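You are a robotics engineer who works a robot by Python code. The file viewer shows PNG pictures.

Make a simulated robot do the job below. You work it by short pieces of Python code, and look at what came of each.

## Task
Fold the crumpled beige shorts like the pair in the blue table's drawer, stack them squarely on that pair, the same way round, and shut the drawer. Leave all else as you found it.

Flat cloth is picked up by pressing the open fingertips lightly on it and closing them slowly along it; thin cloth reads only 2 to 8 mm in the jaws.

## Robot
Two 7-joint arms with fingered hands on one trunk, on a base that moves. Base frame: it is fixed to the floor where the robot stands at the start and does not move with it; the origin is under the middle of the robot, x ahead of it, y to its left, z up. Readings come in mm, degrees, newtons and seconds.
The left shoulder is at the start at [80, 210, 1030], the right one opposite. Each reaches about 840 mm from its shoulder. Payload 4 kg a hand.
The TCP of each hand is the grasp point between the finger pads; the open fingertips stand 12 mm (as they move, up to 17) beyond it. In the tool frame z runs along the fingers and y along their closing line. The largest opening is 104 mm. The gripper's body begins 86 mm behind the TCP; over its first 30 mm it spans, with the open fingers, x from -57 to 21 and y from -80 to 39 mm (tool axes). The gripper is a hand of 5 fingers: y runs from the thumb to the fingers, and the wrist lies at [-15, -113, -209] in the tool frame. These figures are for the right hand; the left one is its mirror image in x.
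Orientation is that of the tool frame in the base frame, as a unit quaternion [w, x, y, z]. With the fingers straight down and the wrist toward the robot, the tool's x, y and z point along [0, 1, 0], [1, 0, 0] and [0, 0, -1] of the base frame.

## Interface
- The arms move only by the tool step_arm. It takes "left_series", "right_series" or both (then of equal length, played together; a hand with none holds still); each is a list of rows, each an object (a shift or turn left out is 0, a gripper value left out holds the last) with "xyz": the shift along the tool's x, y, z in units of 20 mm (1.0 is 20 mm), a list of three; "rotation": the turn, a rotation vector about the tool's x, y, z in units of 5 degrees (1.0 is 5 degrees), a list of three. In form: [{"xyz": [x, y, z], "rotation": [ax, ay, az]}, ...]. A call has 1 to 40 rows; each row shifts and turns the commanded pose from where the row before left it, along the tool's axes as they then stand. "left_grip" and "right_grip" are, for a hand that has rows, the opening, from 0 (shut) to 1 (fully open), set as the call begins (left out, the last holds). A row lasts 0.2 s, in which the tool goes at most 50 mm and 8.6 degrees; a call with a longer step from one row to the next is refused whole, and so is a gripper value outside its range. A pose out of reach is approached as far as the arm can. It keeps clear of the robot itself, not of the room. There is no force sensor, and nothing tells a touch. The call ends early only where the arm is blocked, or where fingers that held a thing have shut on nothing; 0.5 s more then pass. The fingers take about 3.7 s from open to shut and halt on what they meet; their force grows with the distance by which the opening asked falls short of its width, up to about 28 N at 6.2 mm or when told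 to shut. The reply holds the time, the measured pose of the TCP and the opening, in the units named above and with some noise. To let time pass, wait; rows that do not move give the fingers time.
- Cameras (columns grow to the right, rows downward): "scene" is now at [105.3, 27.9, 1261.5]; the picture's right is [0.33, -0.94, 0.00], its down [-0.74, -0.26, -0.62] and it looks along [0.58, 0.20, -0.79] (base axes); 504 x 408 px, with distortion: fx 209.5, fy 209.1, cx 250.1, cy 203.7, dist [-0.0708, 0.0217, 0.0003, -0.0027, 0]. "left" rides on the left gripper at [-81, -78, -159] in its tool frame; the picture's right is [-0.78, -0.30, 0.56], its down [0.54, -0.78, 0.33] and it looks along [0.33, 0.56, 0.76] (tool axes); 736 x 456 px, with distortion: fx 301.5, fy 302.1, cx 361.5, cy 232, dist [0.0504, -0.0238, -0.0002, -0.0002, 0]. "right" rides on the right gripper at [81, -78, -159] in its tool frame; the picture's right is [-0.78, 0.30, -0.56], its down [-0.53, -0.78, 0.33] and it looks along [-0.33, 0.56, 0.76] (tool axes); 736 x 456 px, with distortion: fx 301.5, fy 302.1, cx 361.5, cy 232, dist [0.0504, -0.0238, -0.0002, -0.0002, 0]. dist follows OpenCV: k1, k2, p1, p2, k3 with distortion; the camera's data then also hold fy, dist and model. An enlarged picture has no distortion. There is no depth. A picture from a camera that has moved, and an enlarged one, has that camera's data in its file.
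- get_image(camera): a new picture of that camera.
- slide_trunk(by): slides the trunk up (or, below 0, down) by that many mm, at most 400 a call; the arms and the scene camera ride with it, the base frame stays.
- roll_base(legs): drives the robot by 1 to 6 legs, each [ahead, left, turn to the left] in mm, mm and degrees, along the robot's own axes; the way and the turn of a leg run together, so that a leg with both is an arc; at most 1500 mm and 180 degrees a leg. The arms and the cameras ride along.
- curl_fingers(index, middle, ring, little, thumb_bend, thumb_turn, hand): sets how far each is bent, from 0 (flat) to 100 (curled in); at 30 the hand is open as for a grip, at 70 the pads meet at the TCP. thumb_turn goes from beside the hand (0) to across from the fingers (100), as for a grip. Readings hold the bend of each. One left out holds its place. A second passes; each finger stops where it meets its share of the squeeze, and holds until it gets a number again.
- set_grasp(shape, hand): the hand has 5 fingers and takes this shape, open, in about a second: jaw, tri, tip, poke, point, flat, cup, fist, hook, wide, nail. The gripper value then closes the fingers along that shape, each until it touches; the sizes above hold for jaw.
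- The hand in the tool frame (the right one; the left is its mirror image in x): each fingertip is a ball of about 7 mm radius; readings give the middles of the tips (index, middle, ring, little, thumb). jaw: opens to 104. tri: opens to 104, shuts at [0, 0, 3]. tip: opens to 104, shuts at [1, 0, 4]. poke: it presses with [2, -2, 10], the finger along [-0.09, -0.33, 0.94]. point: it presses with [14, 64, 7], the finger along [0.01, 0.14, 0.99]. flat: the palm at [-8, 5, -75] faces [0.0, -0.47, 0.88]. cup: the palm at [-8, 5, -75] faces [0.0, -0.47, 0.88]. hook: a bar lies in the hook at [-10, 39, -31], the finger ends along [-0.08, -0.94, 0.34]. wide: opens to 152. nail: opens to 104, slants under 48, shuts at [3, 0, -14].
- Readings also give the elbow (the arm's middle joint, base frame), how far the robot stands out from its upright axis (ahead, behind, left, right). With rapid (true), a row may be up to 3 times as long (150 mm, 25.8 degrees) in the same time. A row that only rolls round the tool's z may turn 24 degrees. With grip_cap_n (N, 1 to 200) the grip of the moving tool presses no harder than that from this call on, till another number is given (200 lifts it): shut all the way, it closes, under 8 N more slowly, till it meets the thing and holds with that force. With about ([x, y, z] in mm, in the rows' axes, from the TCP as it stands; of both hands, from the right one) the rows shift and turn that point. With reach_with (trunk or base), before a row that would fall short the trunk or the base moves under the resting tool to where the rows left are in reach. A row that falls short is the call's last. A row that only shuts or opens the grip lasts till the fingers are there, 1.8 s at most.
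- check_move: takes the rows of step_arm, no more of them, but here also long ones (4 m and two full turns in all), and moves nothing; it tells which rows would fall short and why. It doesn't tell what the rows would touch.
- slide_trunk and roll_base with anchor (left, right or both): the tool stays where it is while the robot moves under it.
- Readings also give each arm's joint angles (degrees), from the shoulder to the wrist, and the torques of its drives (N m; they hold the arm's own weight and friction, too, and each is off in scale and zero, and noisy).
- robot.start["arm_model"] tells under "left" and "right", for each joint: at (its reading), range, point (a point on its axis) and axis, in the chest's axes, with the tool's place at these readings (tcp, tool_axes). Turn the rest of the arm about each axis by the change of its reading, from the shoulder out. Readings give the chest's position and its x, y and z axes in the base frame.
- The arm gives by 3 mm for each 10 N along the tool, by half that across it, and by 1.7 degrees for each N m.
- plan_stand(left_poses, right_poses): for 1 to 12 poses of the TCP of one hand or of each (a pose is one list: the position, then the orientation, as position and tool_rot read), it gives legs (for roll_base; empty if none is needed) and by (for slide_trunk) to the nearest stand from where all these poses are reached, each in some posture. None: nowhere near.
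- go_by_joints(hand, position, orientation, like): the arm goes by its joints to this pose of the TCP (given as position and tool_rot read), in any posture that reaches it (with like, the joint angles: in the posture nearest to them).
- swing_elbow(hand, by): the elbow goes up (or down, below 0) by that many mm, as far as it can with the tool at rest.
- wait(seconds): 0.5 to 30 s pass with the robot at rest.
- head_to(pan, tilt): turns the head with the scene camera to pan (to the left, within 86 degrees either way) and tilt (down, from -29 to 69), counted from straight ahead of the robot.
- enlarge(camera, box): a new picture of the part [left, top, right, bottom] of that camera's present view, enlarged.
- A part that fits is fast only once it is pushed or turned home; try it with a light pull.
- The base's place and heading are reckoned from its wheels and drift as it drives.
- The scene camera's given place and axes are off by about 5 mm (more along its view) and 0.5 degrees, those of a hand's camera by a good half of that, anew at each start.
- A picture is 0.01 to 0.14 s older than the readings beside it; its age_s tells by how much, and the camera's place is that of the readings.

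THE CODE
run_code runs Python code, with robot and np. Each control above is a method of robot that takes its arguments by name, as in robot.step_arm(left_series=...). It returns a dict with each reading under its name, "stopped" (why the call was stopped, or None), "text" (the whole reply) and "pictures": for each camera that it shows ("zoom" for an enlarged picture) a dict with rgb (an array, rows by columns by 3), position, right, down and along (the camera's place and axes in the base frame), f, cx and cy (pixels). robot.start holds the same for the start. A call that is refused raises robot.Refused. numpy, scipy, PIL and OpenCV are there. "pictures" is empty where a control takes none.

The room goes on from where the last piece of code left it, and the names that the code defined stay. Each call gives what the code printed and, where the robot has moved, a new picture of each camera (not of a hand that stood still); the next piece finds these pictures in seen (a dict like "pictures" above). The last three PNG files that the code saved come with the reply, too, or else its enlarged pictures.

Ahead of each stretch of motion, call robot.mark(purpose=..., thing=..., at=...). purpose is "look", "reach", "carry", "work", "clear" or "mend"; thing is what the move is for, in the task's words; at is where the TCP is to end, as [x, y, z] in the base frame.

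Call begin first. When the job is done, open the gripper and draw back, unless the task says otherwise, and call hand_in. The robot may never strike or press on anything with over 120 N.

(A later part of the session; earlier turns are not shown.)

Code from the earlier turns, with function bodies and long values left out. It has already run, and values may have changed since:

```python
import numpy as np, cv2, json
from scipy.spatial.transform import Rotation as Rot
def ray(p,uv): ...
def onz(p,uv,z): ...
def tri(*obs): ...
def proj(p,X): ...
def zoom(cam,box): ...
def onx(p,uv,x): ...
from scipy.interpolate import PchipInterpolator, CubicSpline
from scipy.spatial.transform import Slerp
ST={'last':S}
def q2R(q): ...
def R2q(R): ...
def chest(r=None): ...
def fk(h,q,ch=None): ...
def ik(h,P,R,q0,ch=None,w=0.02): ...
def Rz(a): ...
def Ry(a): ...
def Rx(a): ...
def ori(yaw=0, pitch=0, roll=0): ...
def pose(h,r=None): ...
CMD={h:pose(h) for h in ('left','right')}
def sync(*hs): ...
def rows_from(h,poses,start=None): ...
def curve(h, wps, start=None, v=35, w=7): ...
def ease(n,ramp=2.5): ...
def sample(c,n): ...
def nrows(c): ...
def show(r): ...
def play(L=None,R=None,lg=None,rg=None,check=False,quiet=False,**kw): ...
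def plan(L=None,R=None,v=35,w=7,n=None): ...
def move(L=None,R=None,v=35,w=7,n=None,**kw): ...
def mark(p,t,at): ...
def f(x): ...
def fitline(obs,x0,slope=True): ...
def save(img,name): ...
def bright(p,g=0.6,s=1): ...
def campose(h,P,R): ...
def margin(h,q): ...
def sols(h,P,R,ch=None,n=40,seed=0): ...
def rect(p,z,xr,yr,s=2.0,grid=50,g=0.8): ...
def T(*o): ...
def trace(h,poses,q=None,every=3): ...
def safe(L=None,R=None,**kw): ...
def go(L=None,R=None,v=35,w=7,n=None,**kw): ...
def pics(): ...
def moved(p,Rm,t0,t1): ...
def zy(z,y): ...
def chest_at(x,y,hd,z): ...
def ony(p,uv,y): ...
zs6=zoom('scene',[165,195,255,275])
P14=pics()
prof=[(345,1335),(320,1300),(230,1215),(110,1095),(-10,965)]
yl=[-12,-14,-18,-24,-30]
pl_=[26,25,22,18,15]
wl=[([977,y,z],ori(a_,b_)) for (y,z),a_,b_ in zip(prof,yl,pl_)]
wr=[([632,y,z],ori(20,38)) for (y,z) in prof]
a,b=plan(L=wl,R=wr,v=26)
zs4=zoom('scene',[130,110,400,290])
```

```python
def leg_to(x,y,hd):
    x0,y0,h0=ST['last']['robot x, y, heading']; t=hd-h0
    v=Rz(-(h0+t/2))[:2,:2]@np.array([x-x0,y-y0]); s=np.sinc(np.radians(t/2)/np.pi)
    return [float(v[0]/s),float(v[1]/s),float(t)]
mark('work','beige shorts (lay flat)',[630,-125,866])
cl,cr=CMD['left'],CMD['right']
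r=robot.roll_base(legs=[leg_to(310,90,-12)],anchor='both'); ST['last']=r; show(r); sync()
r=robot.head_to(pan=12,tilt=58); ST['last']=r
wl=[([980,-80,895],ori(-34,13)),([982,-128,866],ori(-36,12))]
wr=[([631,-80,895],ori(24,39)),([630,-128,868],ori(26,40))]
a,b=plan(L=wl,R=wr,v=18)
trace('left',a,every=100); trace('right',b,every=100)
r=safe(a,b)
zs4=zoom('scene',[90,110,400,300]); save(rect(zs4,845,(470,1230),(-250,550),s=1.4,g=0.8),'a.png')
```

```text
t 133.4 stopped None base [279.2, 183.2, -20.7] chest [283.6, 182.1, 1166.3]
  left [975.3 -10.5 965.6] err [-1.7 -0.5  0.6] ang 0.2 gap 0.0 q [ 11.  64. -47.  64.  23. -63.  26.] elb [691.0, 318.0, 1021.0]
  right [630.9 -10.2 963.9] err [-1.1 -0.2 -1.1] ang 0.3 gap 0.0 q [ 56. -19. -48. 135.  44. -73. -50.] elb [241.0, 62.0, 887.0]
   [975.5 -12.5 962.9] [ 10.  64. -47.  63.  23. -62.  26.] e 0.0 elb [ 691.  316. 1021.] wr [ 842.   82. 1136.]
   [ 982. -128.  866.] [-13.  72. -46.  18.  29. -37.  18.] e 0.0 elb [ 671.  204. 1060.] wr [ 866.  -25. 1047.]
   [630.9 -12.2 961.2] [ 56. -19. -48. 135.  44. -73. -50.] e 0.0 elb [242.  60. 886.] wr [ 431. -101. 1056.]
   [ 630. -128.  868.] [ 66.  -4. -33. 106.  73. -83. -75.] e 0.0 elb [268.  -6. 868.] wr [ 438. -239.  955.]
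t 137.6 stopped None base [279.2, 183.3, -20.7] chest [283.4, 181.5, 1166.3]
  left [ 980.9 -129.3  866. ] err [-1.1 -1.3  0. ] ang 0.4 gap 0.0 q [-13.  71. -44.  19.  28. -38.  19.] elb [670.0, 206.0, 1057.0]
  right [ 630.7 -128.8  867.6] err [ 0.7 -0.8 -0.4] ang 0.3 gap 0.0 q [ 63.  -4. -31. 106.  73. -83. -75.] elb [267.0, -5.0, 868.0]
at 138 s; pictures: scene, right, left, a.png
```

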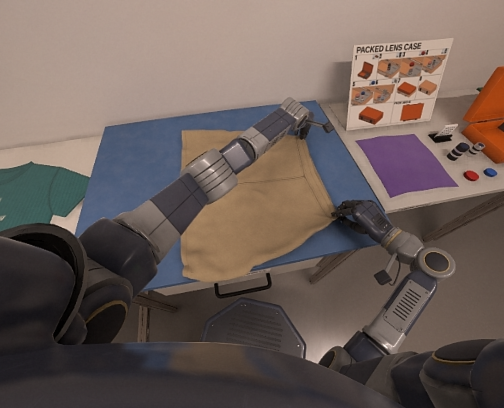

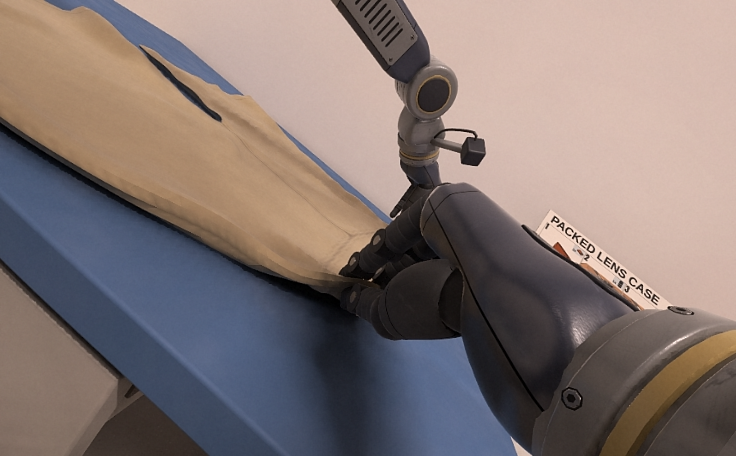

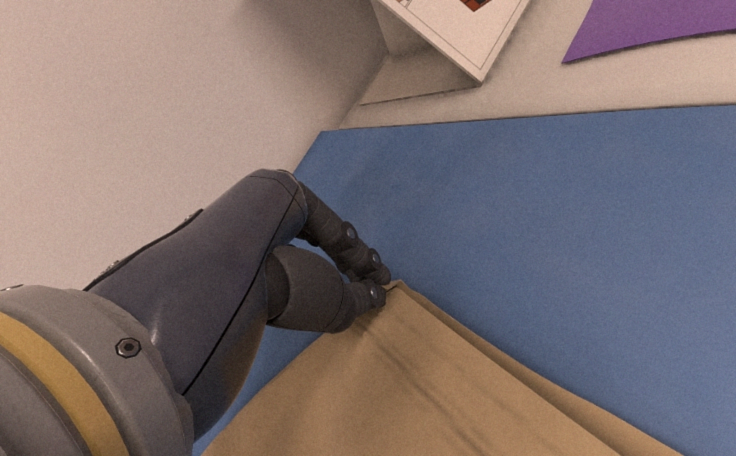

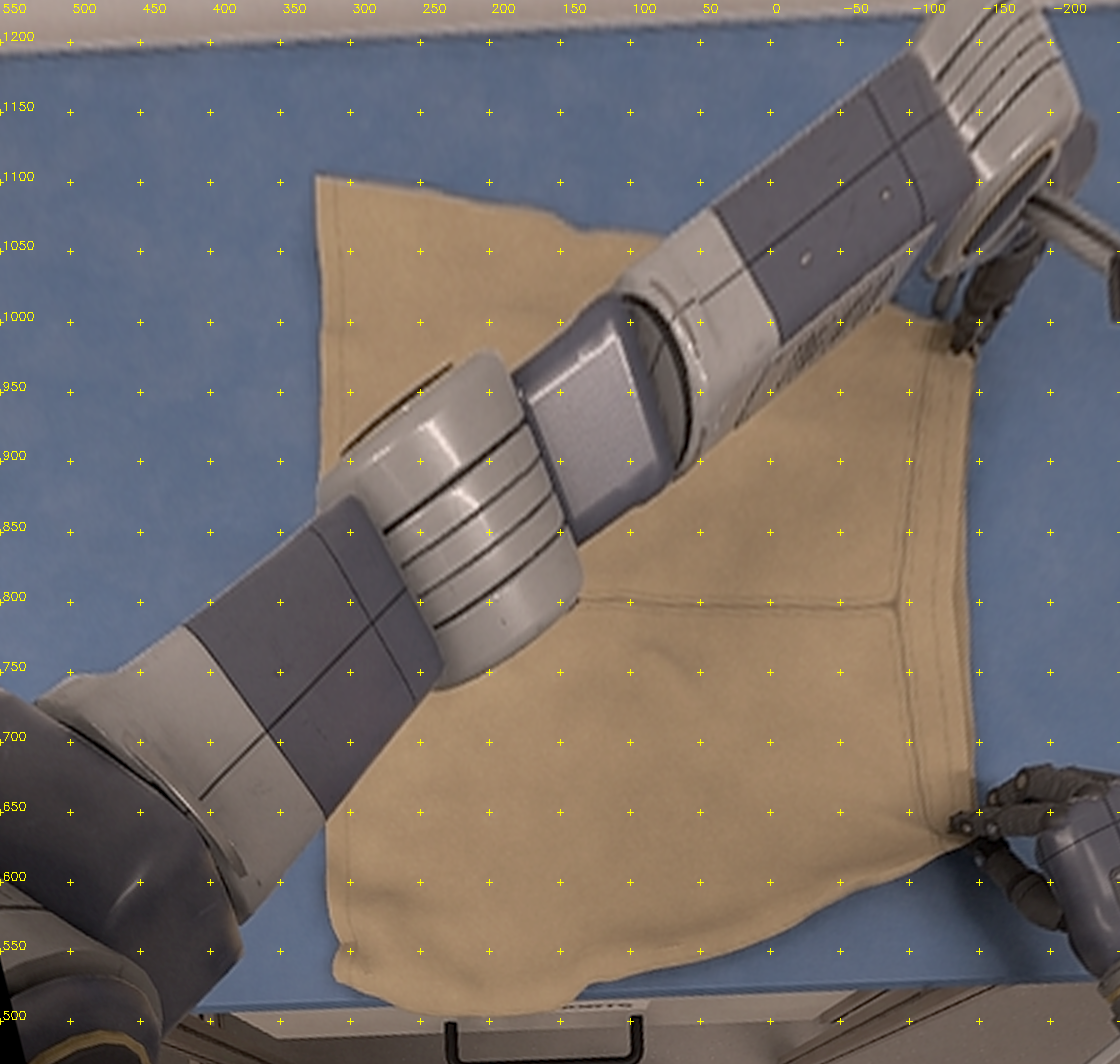

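```python
p,R=CMD['left']
mark('clear','far waist corner of the beige shorts',p+[0,0,50])
r=play(L=[(p+[1,0,-3],R),(p+[2,0,-5],R),(p+[2,0,-5],R)],lg=0.3,quiet=True)
print(r['left_finger_gap'],r['left_position'])
Rh=ori(-70,20)
wl=[(p+[-3,8,45],R),([820,170,1000],ori(-50,12)),([560,350,960],Rh)]
a,b=plan(L=wl,v=35)
trace('left',a,every=5)
mark('reach','near hem corner of the beige shorts',[540,300,855])
r=safe(a,None,lg=0.5)
P15=pics()
zs4=zoom('scene',[90,110,400,300]); save(rect(zs4,845,(470,1230),(-250,550),s=1.4,g=0.8),'a.png')
```

```text
32.2 [984.6, -128.9, 861.6]
   [ 983.6 -127.4  868.7] [-13.  72. -44.  18.  28. -38.  18.] e 0.0 elb [ 671.  203. 1059.] wr [ 867.  -25. 1050.]
   [945.4 -49.7 958.7] [  7.  64. -45.  60.  30. -62.  15.] e 0.0 elb [ 690.  297. 1024.] wr [ 838.   62. 1140.]
   [852.7 125.8 997.4] [ 36.  50. -43. 103.  44. -85.   2.] e 0.0 elb [639. 420. 962.] wr [ 760.  250. 1179.]
   [738.6 245.7 996.2] [  63.   33.  -36.  126.   65. -101.  -18.] e 0.0 elb [533. 457. 906.] wr [ 664.  392. 1169.]
   [587.  337.8 968. ] [ 105.   29.  -46.  134.  100. -113.  -32.] e 48.3 elb [430. 484. 899.] wr [ 576.  482. 1162.]
   [560. 350. 960.] [ 105.   33.  -45.  135.  104. -113.  -30.] e 75.3 elb [432. 499. 907.] wr [ 572.  479. 1172.]
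left hand would fall short: row 20, 21, 22, 23 (row 20: joint 1, 6 at its end (1 is at the shoulder); short by 8.0 mm and 0.0 degrees; another posture of the arm reaches the last pose; with reach_with the robot looks for a place from which the rows are in reach)
left fingertips at the last pose, as now bent (base frame): [[562.0, 326.0, 964.0], [578.0, 332.0, 964.0], [593.0, 338.0, 968.0], [606.0, 345.0, 980.0], [552.0, 370.0, 949.0]]
Traceback (most recent call last):
  File "code59", line 11, in <module>
    r=safe(a,None,lg=0.5)
  File "code32", line 9, in safe
    print(t); raise RuntimeError('not in reach')
              ^^^^^^^^^^^^^^^^^^^^^^^^^^^^^^^^^^
RuntimeError: not in reach
at 139 s; pictures: scene, left
```

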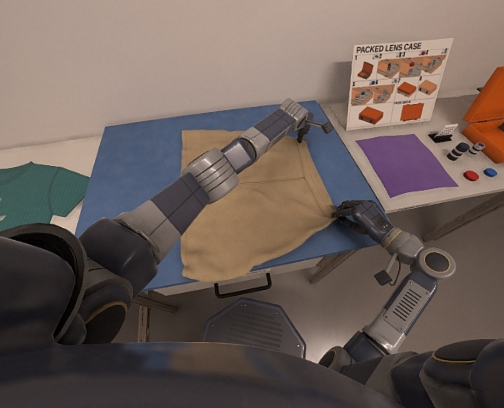

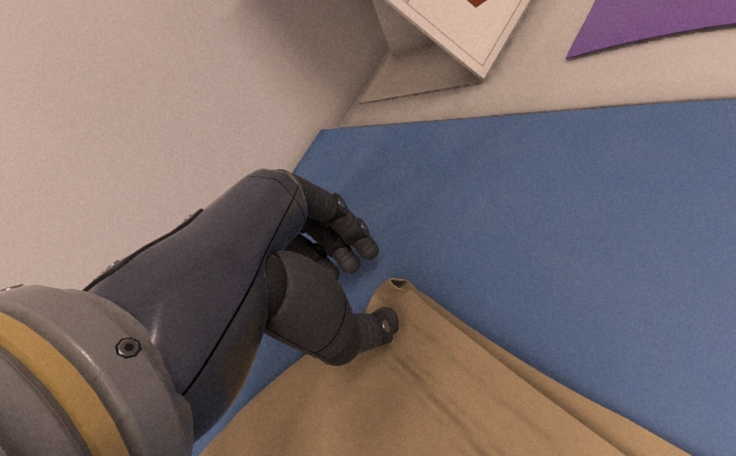

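```python
p,R=CMD['left']
wl=[(p+[-3,8,45],R),([790,205,975],ori(-36,22))]
mark('reach','near hem corner of the beige shorts',[540,300,855])
r=go(L=wl,v=35,lg=0.5,quiet=True); print(r['left_elbow'])
r=robot.roll_base(legs=[leg_to(75,120,0)],anchor='right'); ST['last']=r; show(r); sync(); print(r['text'][:300])
r=robot.head_to(pan=0,tilt=50); ST['last']=r
P15=pics()
zs4=zoom('scene',[140,110,370,290]); save(rect(zs4,845,(470,1230),(-250,550),s=1.4,g=0.8),'a.png')
```

```text
Traceback (most recent call last):
  File "code60", line 5, in <module>
    r=go(L=wl,v=35,lg=0.5,quiet=True); print(r['left_elbow'])
  File "code32", line 12, in go
    a,b=plan(L,R,v,w,n); return safe(a,b,**kw)
                                ~~~~^^^^^^^^^^
  File "code32", line 10, in safe
    return play(L,R,**kw)
  File "code5", line 78, in play
    r=robot.step_arm(**a,**kw)
Refused: row 13 steps farther than a row can; nothing moved
at 139 s; pictures: scene
```

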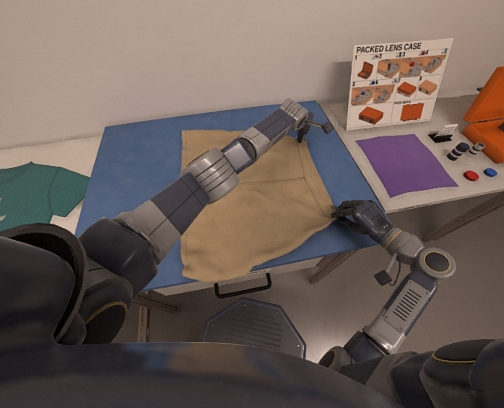

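```python
def plan(L=None,R=None,v=35,w=7,n=None):
    cs={k:curve(k,x,v=v,w=w) for k,x in (('left',L),('right',R)) if x is not None}
    U=np.linspace(0,1,400); cost=np.zeros(399)
    same=len(cs)==2 and len(L)==len(R)
    if same:   # same knots for both hands
        s=np.r_[0,np.cumsum(np.maximum(np.diff(cs['left'][0]),np.diff(cs['right'][0])))]
        for k,x in (('left',L),('right',R)):
            pts=[CMD[k]]+[(np.array(a,float),b) for a,b in x]
            cs[k]=(s,PchipInterpolator(s,np.array([a for a,b in pts])),Slerp(s,Rot.from_matrix(np.array([b for a,b in pts]))))
    for s,fp,fr in cs.values():
        x=np.clip(U*s[-1],0,s[-1]); P=fp(x); Q=fr(x)
        cost=np.maximum(cost,np.maximum(np.linalg.norm(np.diff(P,axis=0),axis=1)/v,np.degrees((Q[:-1].inv()*Q[1:]).magnitude())/w))
    C=np.r_[0,np.cumsum(cost+1e-9)]
    if n is None:
        n=1
        while ease(n)[1]<C[-1]: n+=1
    u=np.interp(ease(n)[0]*C[-1],C,U); u[-1]=1
    out={k:[(fp(x),fr(x).as_matrix()) for x in np.clip(u*s[-1],0,s[-1])] for k,(s,fp,fr) in cs.items()}
    return out.get('left'),out.get('right')
mark('reach','near hem corner of the beige shorts',[540,300,855])
r=go(L=wl,v=35,lg=0.5,quiet=True); print(r['left_elbow'])
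r=robot.roll_base(legs=[leg_to(75,120,0)],anchor='right'); ST['last']=r; show(r); sync(); print(r['text'][:300])
r=robot.head_to(pan=0,tilt=50); ST['last']=r
P15=pics()
zs4=zoom('scene',[140,110,370,290]); save(rect(zs4,845,(470,1230),(-250,550),s=1.4,g=0.8),'a.png')
```

```text
t 142.8 stopped stopped in row 15 (left hand): the arm was blocked; the commanded pose is now the measured one base [279.1, 183.2, -20.7] chest [282.6, 182.5, 1167.4]
  left [806.9 179.  979.5] err [ 16.9 -26.    4.5] ang 0.4 gap 51.3 q [ 59.  32. -60. 125.  30. -76.   9.] elb [539.0, 458.0, 909.0]
  right [ 630.1 -128.   868.2] err [0.1 0.  0.2] ang 0.1 gap 0.0 q [ 63.  -4. -31. 106.  73. -83. -75.] elb [267.0, -6.0, 869.0]
time: 142.8
left_position: [806.9, 179.0, 979.5]
left_tool_rot: [0.17, 0.874, 0.445, 0.09]
left_finger_gap: 51.3
left_shape: jaw
left_bend: [50.0, 50.0, 50.0, 50.0, 51.0, 100.0]
left_fingertips: [[-6.1, 32.5, 4.0], [11.4, 33.6, 4.0], [27.0, 34.5, -0.6], [42.8, 35.7, -11.5], [-0.1, -33.7, 3.3]]
left_joint angles: [59.1, 32.4, -59.6, 124.9, 29.5, -76.4, 8.7]
left_joint torques: [-0.73, 6.33, 1.54, 4.56, -0.14, 1.06, -0.07]
left_elbow: [539.0, 458.0, 909.0]
right_position: [630.1, -128.0, 868.2]
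right_tool_rot: [0.181, 0.498, 0.797, 0.291]
right_finger_gap: 0.0
right_shape: jaw
right_bend: [65.0, 71.0, 72.0, 72.0, 70.0, 100.0]
right_fingertips: [[7.1, 6.7, 5.8], [-13.5, 2.2, 3.6], [-26.5, -0.1, 0.3], [-42.9, 2.9, -12.5], [-0.6, -3.9, 2.7]]
right_joint angles: [63.3, -3.8, -31.0, 106.3, 73.0, -83.2, -75.0]
right_joint torques: [0.19, 2.42, 0.05, 5.8, 1.24, 0.28, -0.06]
right_elbow: [267.0, -6.0, 869.0]
left joints allow a turn about the tool's z of: [220.0, -70.0]
trunk travel left (down, up): [-543.0, 297.0]
robot x, y, heading: [279.1, 183.2, -20.7]
stands out: [550.0, 270.0, 420.0, 400.0]
chest position: [282.6, 182.5, 1167.4]
chest axes: [[0.9344, -0.3563, -0.0018], [0.3563, 0.9344, -0.0002], [0.0018, -0.0005, 1.0]]
head pan, tilt: [12.0, 57.9]
stopped in row 15 (left hand): the arm was blocked; the commanded pose is now the measured one
[539.0, 458.0, 909.0]
t 147.6 stopped None base [78.3, 121.0, -0.7] chest [80.3, 119.9, 1167.6]
  left [573.5 297.6 979.6] err [-216.5   92.6    4.6] ang 20.3 gap 51.3 q [ 59.  32. -60. 125.  30. -76.   9.] elb [226.0, 467.0, 909.0]
  right [ 629.8 -133.   868.3] err [-0.2 -5.   0.3] ang 0.2 gap 0.0 q [ 56.  11. -33.  94.  70. -55. -64.] elb [170.0, -132.0, 870.0]
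time: 147.6
left_position: [573.5, 297.6, 979.6]
left_tool_rot: [0.152, 0.783, 0.592, 0.119]
left_finger_gap: 51.3
left_shape: jaw
left_bend: [50.0, 50.0, 50.0, 50.0, 51.0, 100.0]
left_fingertips: [[-6.1, 32.5, 4.0], [11.4, 33.6, 4.0], [27.0, 34.5, -0.6], [42.8, 35.7, -11.5], [-0.1, -33.7, 3.3]]
lef
at 149 s; pictures: scene, right, left, a.png
```

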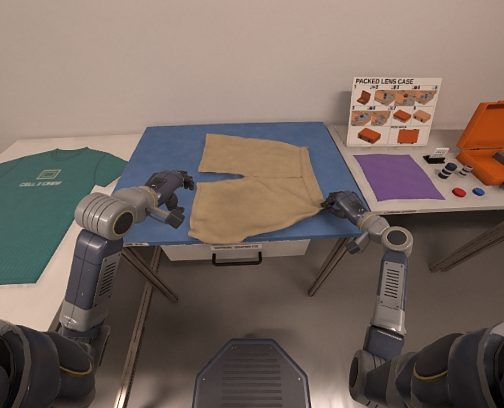

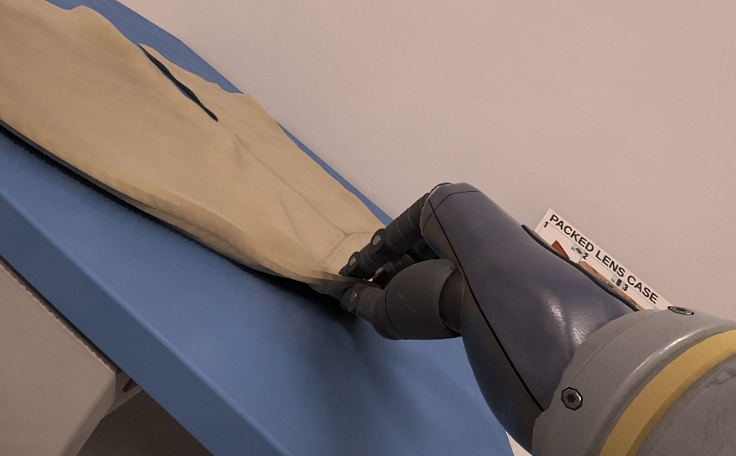

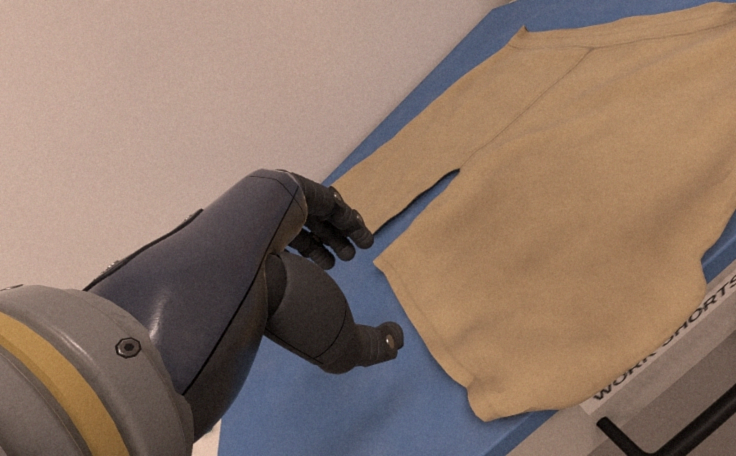

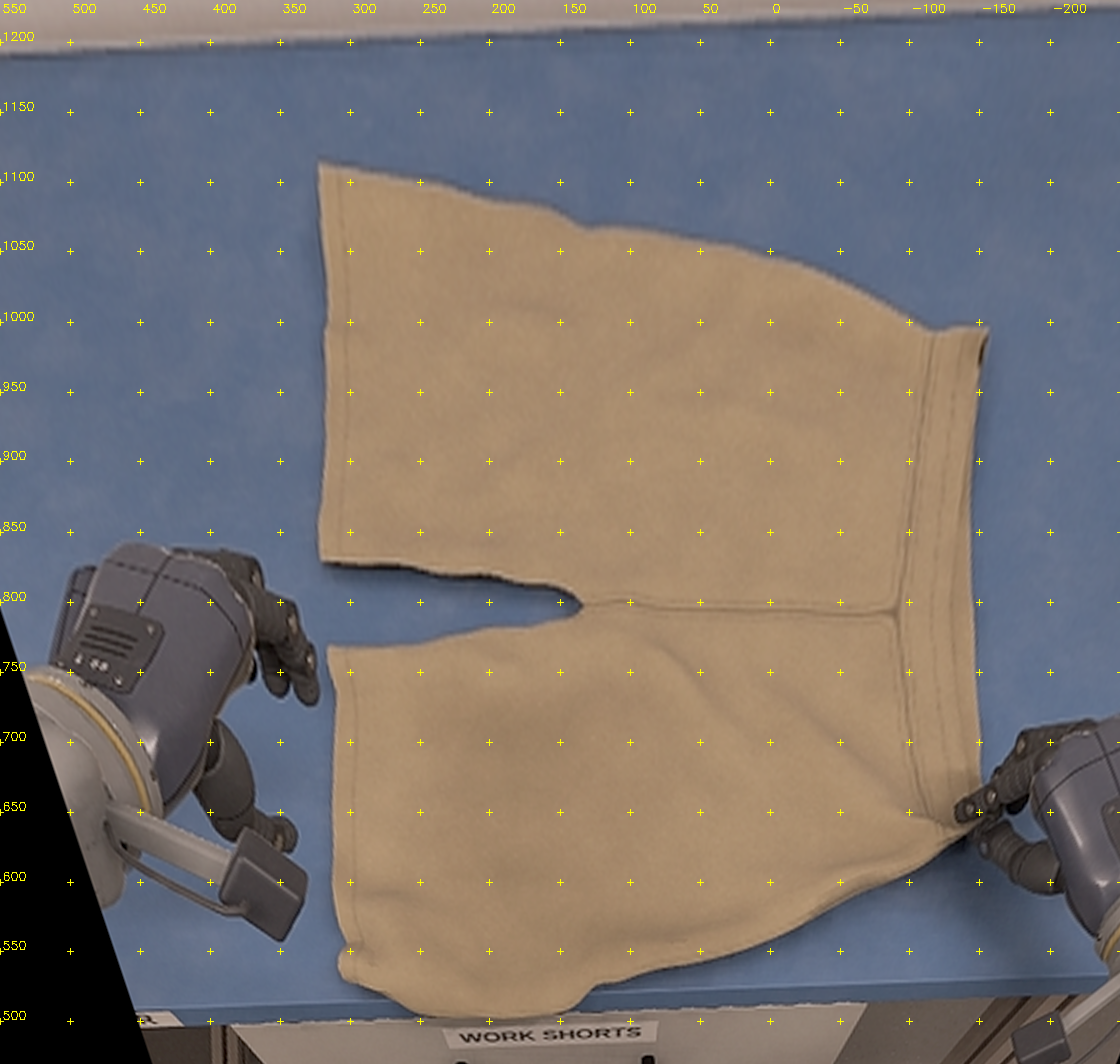

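```python
zl4=zoom('left',[420,320,620,456]); save(bright(zl4,0.6,1.5),'a.png')
zs5=zoom('scene',[178,205,258,255]); save(bright(zs5,0.6,2.2),'b.png')
zr5=zoom('right',[0,0,250,260]); save(bright(zr5,0.6,1.5),'c.png')
_safe=safe
def safe(L=None,R=None,**kw):
    r=_safe(L,R,**kw)
    if r['stopped']: sync(); raise RuntimeError('stopped')
    return r
```

```text
at 149 s; pictures: a.png, b.png, c.png
```

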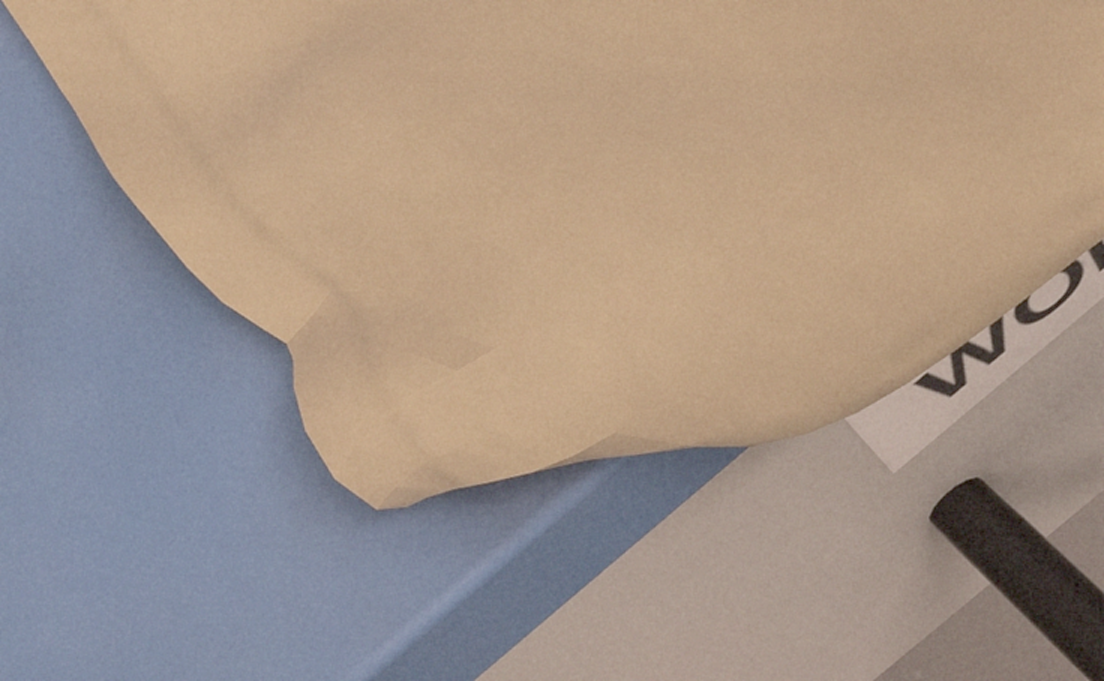

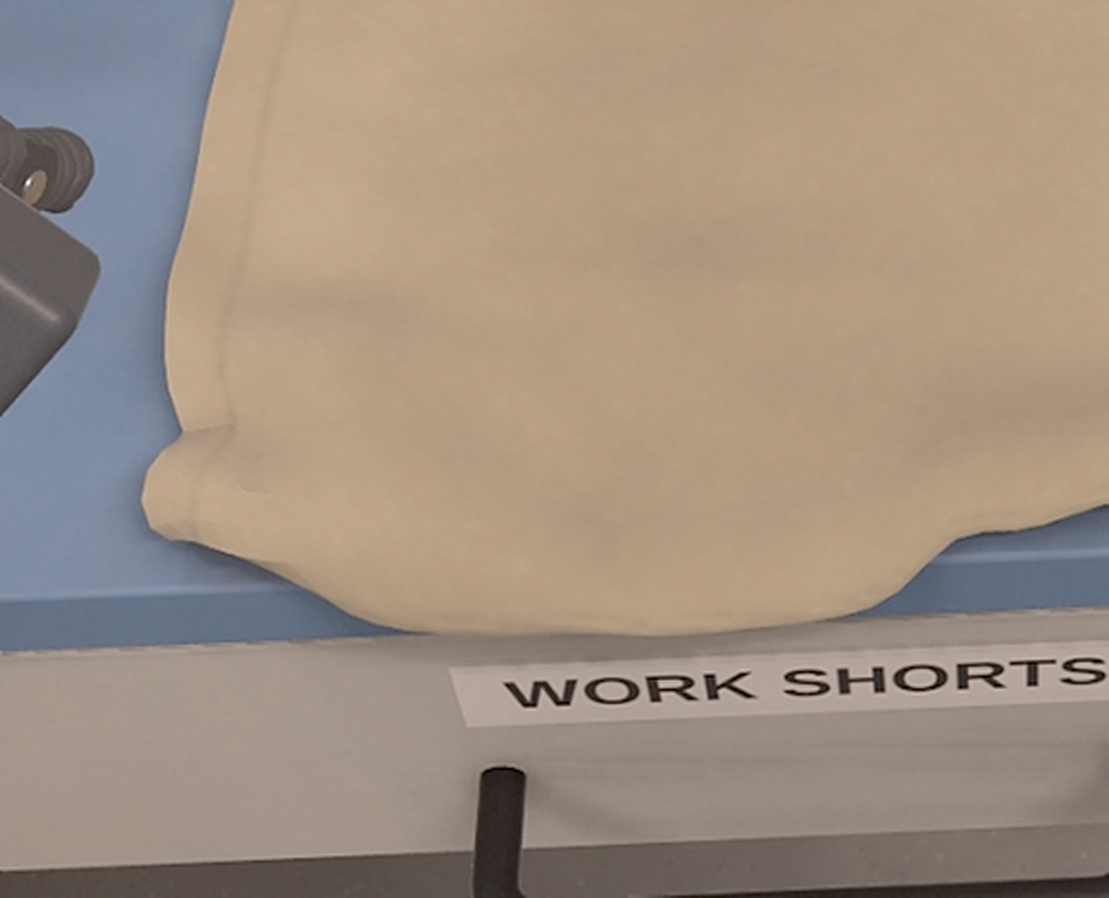

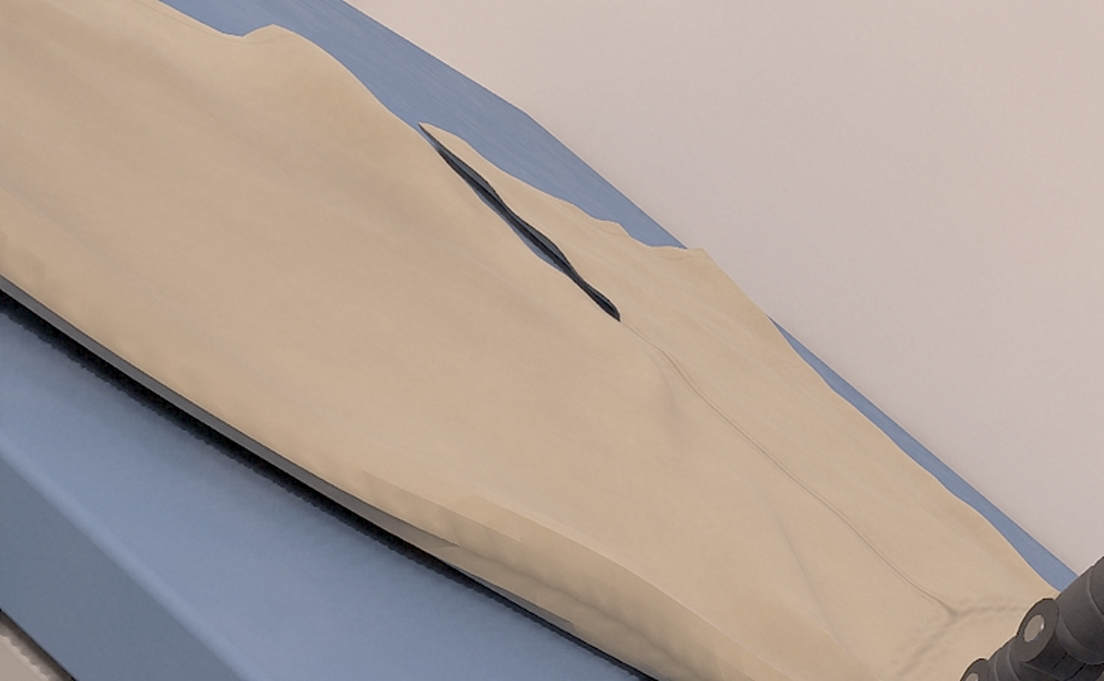

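```python
print('corner',T((zl4,(380,508),1.5),(zs5,(160,533),2.2)))
print('top of wrinkle',T((zl4,(310,440),1.5),(zs5,(143,497),2.2)))
print('notch',T((zl4,(288,343),1.5),(zs5,(185,430),2.2)))
print('label TL',T((zl4,(893,471),1.5),(zs5,(470,727),2.2)))
e=fitline([(zl4,(355/1.5,680/1.5)),(zl4,(610/1.5,462/1.5)),(zs5,(0,600/2.2)),(zs5,(1100/2.2,548/2.2)),(zr5,(0,435/1.5)),(zr5,(290/1.5,680/1.5))],[520,840,0])
print('inner near',tri((P15['left'],(374,263)),(zs4,tuple(proj(zs4,[768,316,845])[0]))))
print('crotch',tri((P15['left'],(459,170)),(zs4,tuple(proj(zs4,[798,134,845])[0])),(zr5,(620/1.5,320/1.5))))
print('far waist',tri((P15['left'],(525,26)),(zs4,tuple(proj(zs4,[997,-156,845])[0]))))
```

```text
corner (array([555.1, 316.3, 802.1]), [0.1, 0.1])
top of wrinkle (array([574.6, 324.7, 790.1]), [2.5, 2.5])
notch (array([583.8, 314. , 804.5]), [1.1, 1.1])
label TL (array([537.8, 248.7, 736.4]), [1.0, 1.0])
[531.5 833.7] slope/1000 -51.3 [-2.7 -1.9  3.   4.7 -1.  -2.3]
inner near (array([757.9, 313.9, 856. ]), [1.8, 1.8])
crotch (array([802.6, 136.6, 843.4]), [2.7, 3.2, 0.8])
far waist (array([ 980.4, -149.7,  857.4]), [0.9, 0.9])
at 149 s; pictures: none, as the robot has not moved
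```

```python
for z in (841,850,858): print(z,onz(zl4,(380/1.5,508/1.5),z),onz(zs5,(160/2.2,533/2.2),z),'edge',onz(zl4,(355/1.5,680/1.5),z),onz(zl4,(610/1.5,462/1.5),z))
Rh=ori(-12,28)
pre=np.array([522,292,893.])
a,b=plan(L=[(pre,Rh)],v=22); trace('left',a,every=100)
mark('reach','near hem corner of the beige shorts',[540,288,855])
r=safe(a,None,lg=0.45)
zl5=zoom('left',[300,170,560,400]); save(bright(zl5,0.6,1.5),'a.png')
```

```text
841 [537.9 308.1 841. ] [531.4 303.6 841. ] edge [523.1 324.6 841. ] [524.7 277.2 841. ]
850 [533.9 306.2 850. ] [525.9 300.6 850. ] edge [519.6 322.1 850. ] [521.2 276.4 850. ]
858 [530.3 304.5 858. ] [521.1 298.  858. ] edge [516.5 319.9 858. ] [518.  275.7 858. ]
   [571.3 297.4 975.8] [ 60.  31. -60. 125.  29. -76.   7.] e 0.0 elb [219. 461. 905.] wr [ 397.  361. 1126.]
   [522. 292. 893.] [ 65. -23. -46. 129.  24. -60. -43.] e 0.0 elb [ 93. 215. 898.] wr [ 331.  348. 1025.]
t 150.6 stopped None base [78.5, 121.0, -0.7] chest [80.8, 119.2, 1167.8]
  left [522.3 291.5 892.8] err [ 0.3 -0.5 -0.2] ang 0.4 gap 47.4 q [ 72. -26. -50. 129.  24. -62. -47.] elb [100.0, 197.0, 905.0]
  right [ 630.3 -133.4  867.8] err [ 0.5 -0.4 -0.5] ang 0.0 gap 0.0 q [ 56.  11. -33.  93.  70. -55. -64.] elb [170.0, -132.0, 870.0]
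at 151 s; pictures: scene, left, a.png
```

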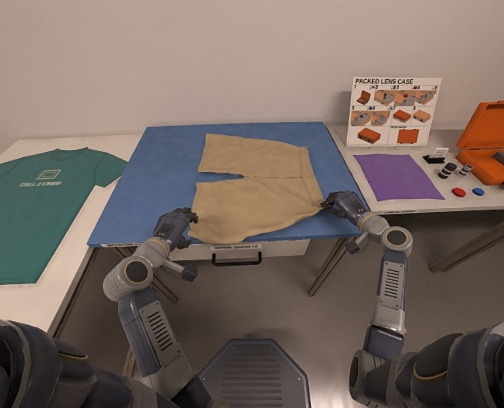

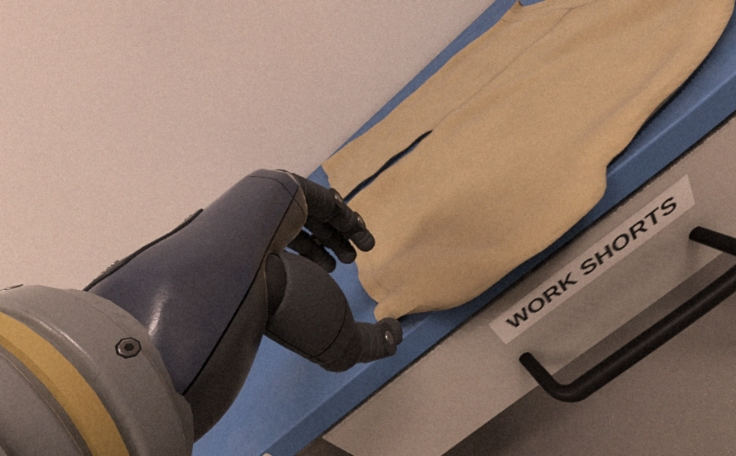

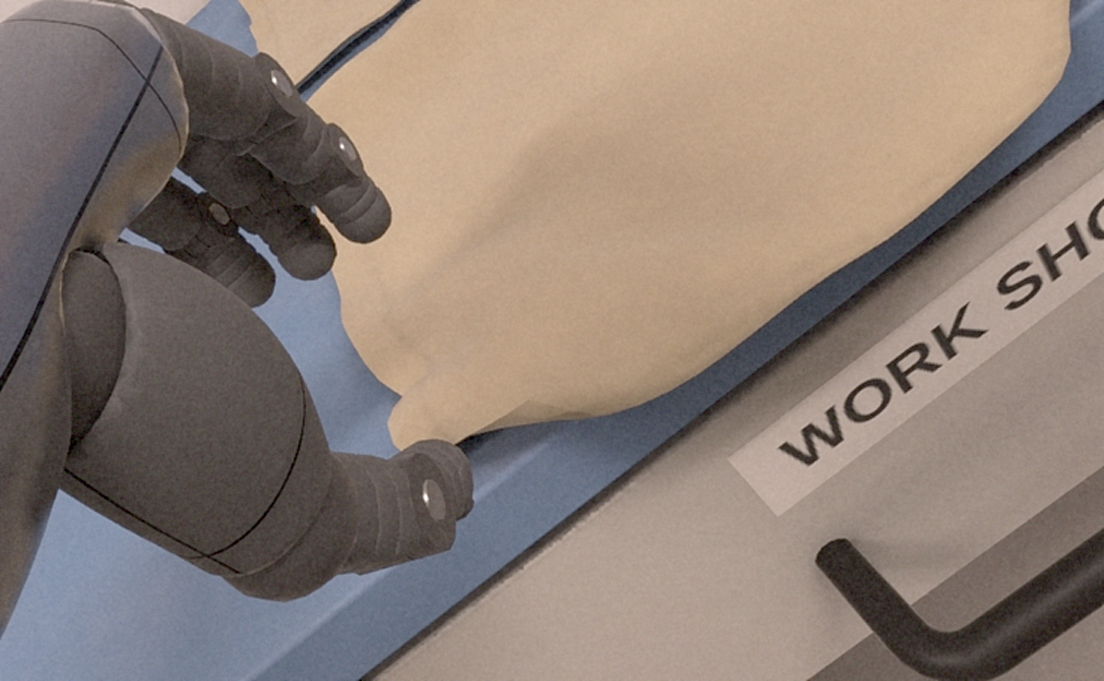

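```python
print('notch',T((zl4,(288,343),1.5),(zl5,(402,397),1.5)))
print('wrinkle',T((zl4,(305,430),1.5),(zl5,(390,430),1.5)))
print('crease',T((zl4,(615,433),1.5),(zl5,(530,400),1.5)))
print('label',T((zl4,(893,471),1.5),(zl5,(778,516),1.5)),T((zl4,(846,418),1.5),(zl5,(728,459),1.5)))
e=fitline([(zl4,(355/1.5,680/1.5)),(zl4,(610/1.5,462/1.5)),(zl5,(270/1.5,668/1.5)),(zl5,(545/1.5,442/1.5)),(P15['left'],(728,243))][:4],[520,840,0])
print(e[0]+e[2]*140)
```

```text
notch (array([561.3, 305.2, 847.1]), [0.4, 0.4])
wrinkle (array([547.2, 309.3, 852. ]), [0.4, 0.4])
crease (array([521.4, 273. , 855. ]), [0.0, 0.0])
label (array([530.7, 248.6, 761.3]), [0.1, 0.1]) (array([529.3, 248.6, 792.6]), [0.0, 0.0])
[532.5 836.8] slope/1000 -49.4 [-0.3  0.3  0.2 -0.2]
525.5875849381821
at 151 s; pictures: none, as the robot has not moved
```

```python
G0=np.array([542,284,864.]); G1=np.array([545,283,852.5])
mark('reach','near hem corner of the beige shorts',G1)
r=go(L=[(G0+[-8,2,4],Rh),(G0,Rh)],v=12,quiet=True); print(r['left_position'])
rows=[(G0+(G1-G0)*min(1,max(0,(i-0.0)/7)),Rh) for i in range(1,10)]
r=play(L=rows,lg=0)
print(r['left_fingertips'],r['left_bend'])
zl5=zoom('left',[300,200,520,380]); save(bright(zl5,0.6,1.5),'a.png')
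```

```text
[542.3, 283.6, 864.3]
t 154.3 stopped None base [78.4, 121.0, -0.7] chest [77.8, 118.9, 1167.1]
  left [541.1 283.3 858.6] err [-3.9  0.3  6.1] ang 0.5 gap 9.0 q [ 72. -26. -52. 121.  24. -55. -50.] elb [101.0, 198.0, 903.0]
  right [ 628.5 -133.6  868.8] err [-1.3 -0.6  0.5] ang 0.1 gap 0.0 q [ 56.  11. -33.  93.  70. -55. -64.] elb [171.0, -132.0, 870.0]
[[-6.4, -1.0, 2.6], [11.0, 1.1, 3.6], [26.9, 0.1, 0.6], [43.2, 2.1, -11.5], [-0.4, -27.5, 2.4]] [71.0, 71.0, 72.0, 71.0, 58.0, 100.0]
at 155 s; pictures: scene, left, a.png
```

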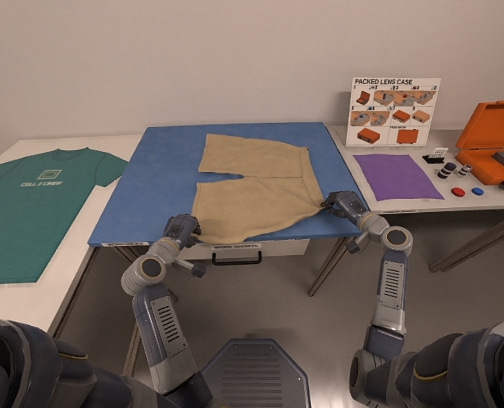

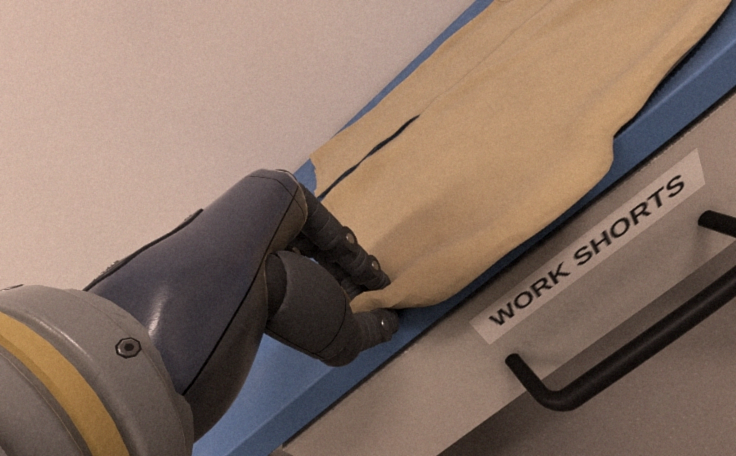

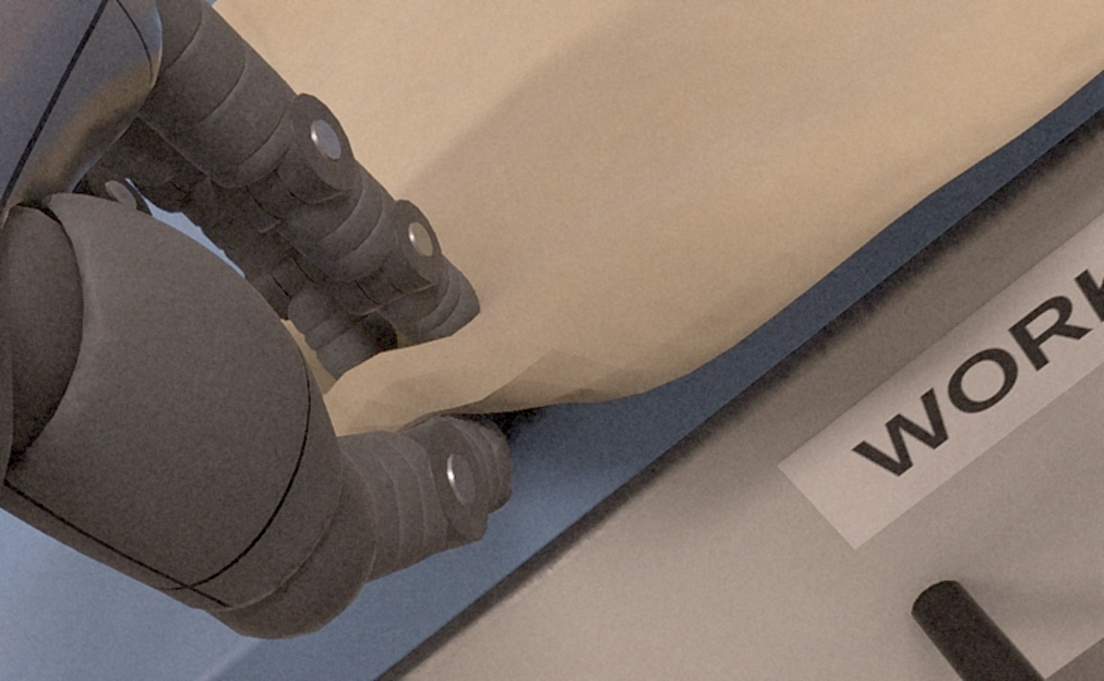

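```python
G2=np.array([539,284,864.])
mark('mend','near hem corner of the beige shorts',G2)
r=play(L=[((G1+G2)/2,Rh),(G2,Rh),(G2,Rh),(G2,Rh),(G2,Rh)],lg=0)
print(r['left_fingertips'],r['left_bend'])
zl5=zoom('left',[300,200,520,380]); save(bright(zl5,0.6,1.5),'a.png')
```

```text
t 156.4 stopped None base [78.6, 121.0, -0.7] chest [80.7, 119.2, 1167.0]
  left [539.6 283.  864. ] err [ 0.6 -1.   0. ] ang 0.3 gap 0.0 q [ 71. -27. -51. 123.  25. -56. -50.] elb [99.0, 196.0, 905.0]
  right [ 630.1 -133.6  868.2] err [ 0.3 -0.6 -0.1] ang 0.0 gap 0.0 q [ 56.  11. -33.  94.  70. -55. -64.] elb [171.0, -132.0, 870.0]
[[-6.0, -3.2, 2.4], [11.1, -1.9, 3.5], [26.9, 0.1, 0.6], [43.2, 2.1, -11.5], [0.7, -16.7, 3.4]] [72.0, 72.0, 72.0, 72.0, 63.0, 100.0]
at 156 s; pictures: scene, left, a.png
```

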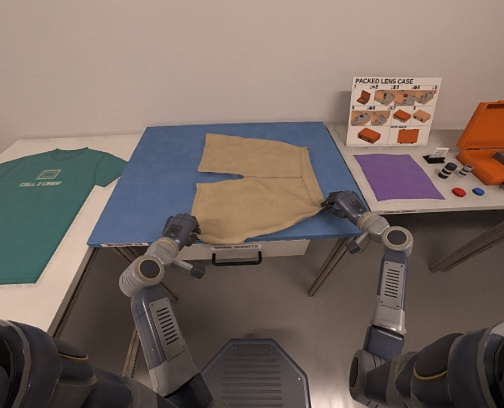

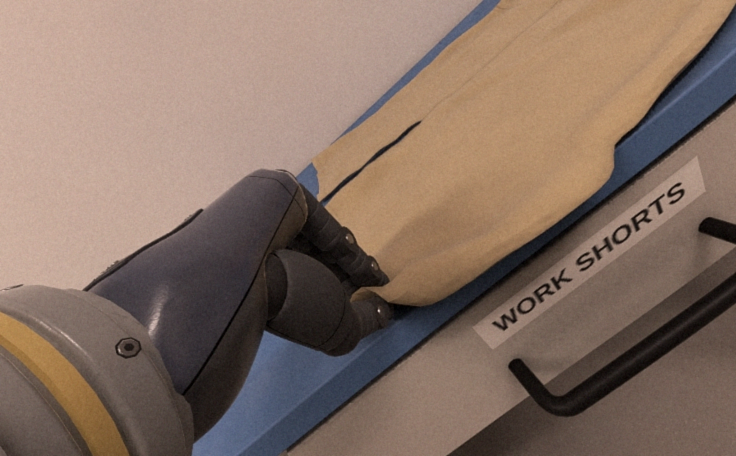

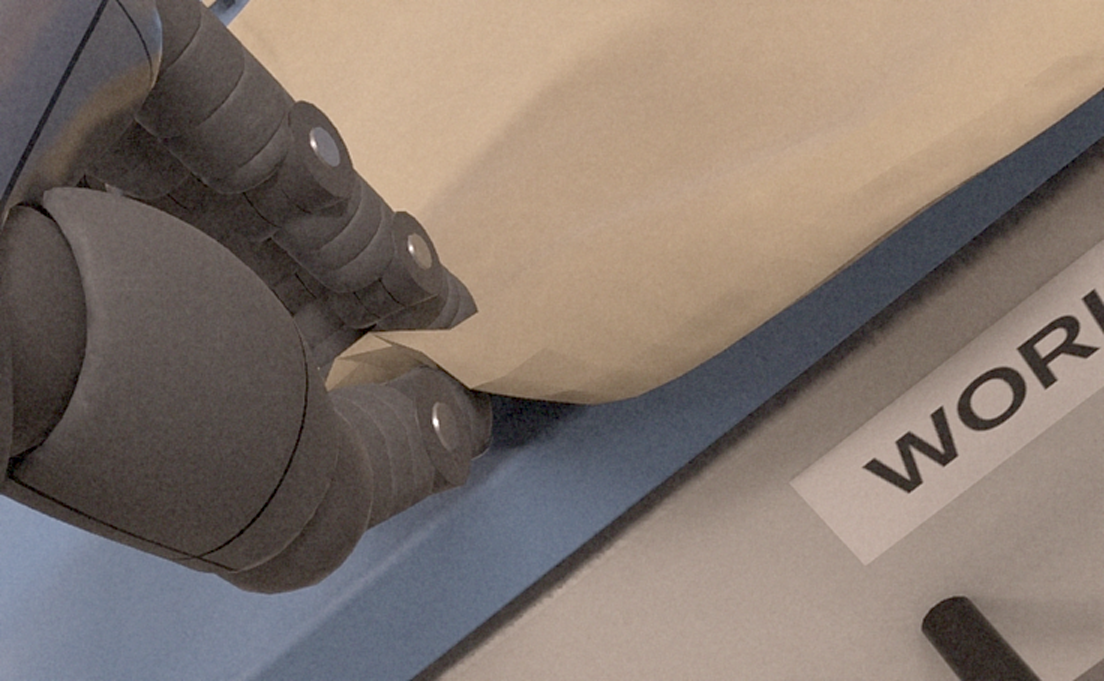

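```python
def arc(xc,r,ang,y,z0=848): return np.array([xc-r*np.cos(np.radians(ang)),y,z0+r*np.sin(np.radians(ang))])
wl=[(arc(797,272,25,290),ori(-12,28)),(arc(797,282,55,296),ori(-10,22)),(arc(797,286,95,299),ori(-6,12))]
wr=[(arc(795,167,28,-134),ori(20,36)),(arc(795,167,57,-135),ori(14,25)),(arc(795,167,95,-136),ori(8,10))]
a,b=plan(L=wl,R=wr,v=24)
print([int(np.linalg.norm(x[0]-y[0])) for x,y in zip(a,b)])
trace('left',a,every=100); trace('right',b,every=100)
mark('work','beige shorts (fold leg on leg)',wl[-1][0])
r=safe(a,b)
zs4=zoom('scene',[140,50,370,250]); save(bright(zs4,0.7,2.2),'a.png')
```

```text
[427, 428, 430, 433, 435, 437, 439, 441, 442, 444, 445, 446, 446, 447, 448, 449, 449, 450, 450, 450, 451]
   [539.  284.3 868.8] [ 72. -26. -52. 123.  24. -57. -49.] e 0.0 elb [102. 198. 902.] wr [ 348.  340. 1000.]
   [ 821.9  299.  1132.9] [ 17.  87. -40.  49.  40. -75.  11.] e 0.0 elb [ 444.  423. 1138.] wr [ 670.  330. 1314.]
   [ 630.2 -133.1  871.2] [ 56.  12. -33.  94.  69. -55. -62.] e 0.0 elb [ 171. -135.  869.] wr [ 437. -242.  960.]
   [ 809.6 -136.  1014.4] [ 22.  70. -32.  54.  35. -70.  -2.] e 0.0 elb [ 408. -210. 1050.] wr [ 665. -171. 1201.]
t 161.2 stopped None base [78.5, 121.0, -0.7] chest [83.4, 119.7, 1168.2]
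  left [ 822.1  297.8 1132.1] err [ 0.2 -1.2 -0.8] ang 0.1 gap 0.0 q [ 18.  88. -42.  51.  42. -75.  13.] elb [443.0, 432.0, 1140.0]
  right [ 810.3 -135.8 1014.2] err [ 0.7  0.2 -0.2] ang 0.3 gap 0.0 q [ 22.  70. -31.  56.  35. -70.  -2.] elb [406.0, -209.0, 1048.0]
at 162 s; pictures: scene, right, left, a.png
```

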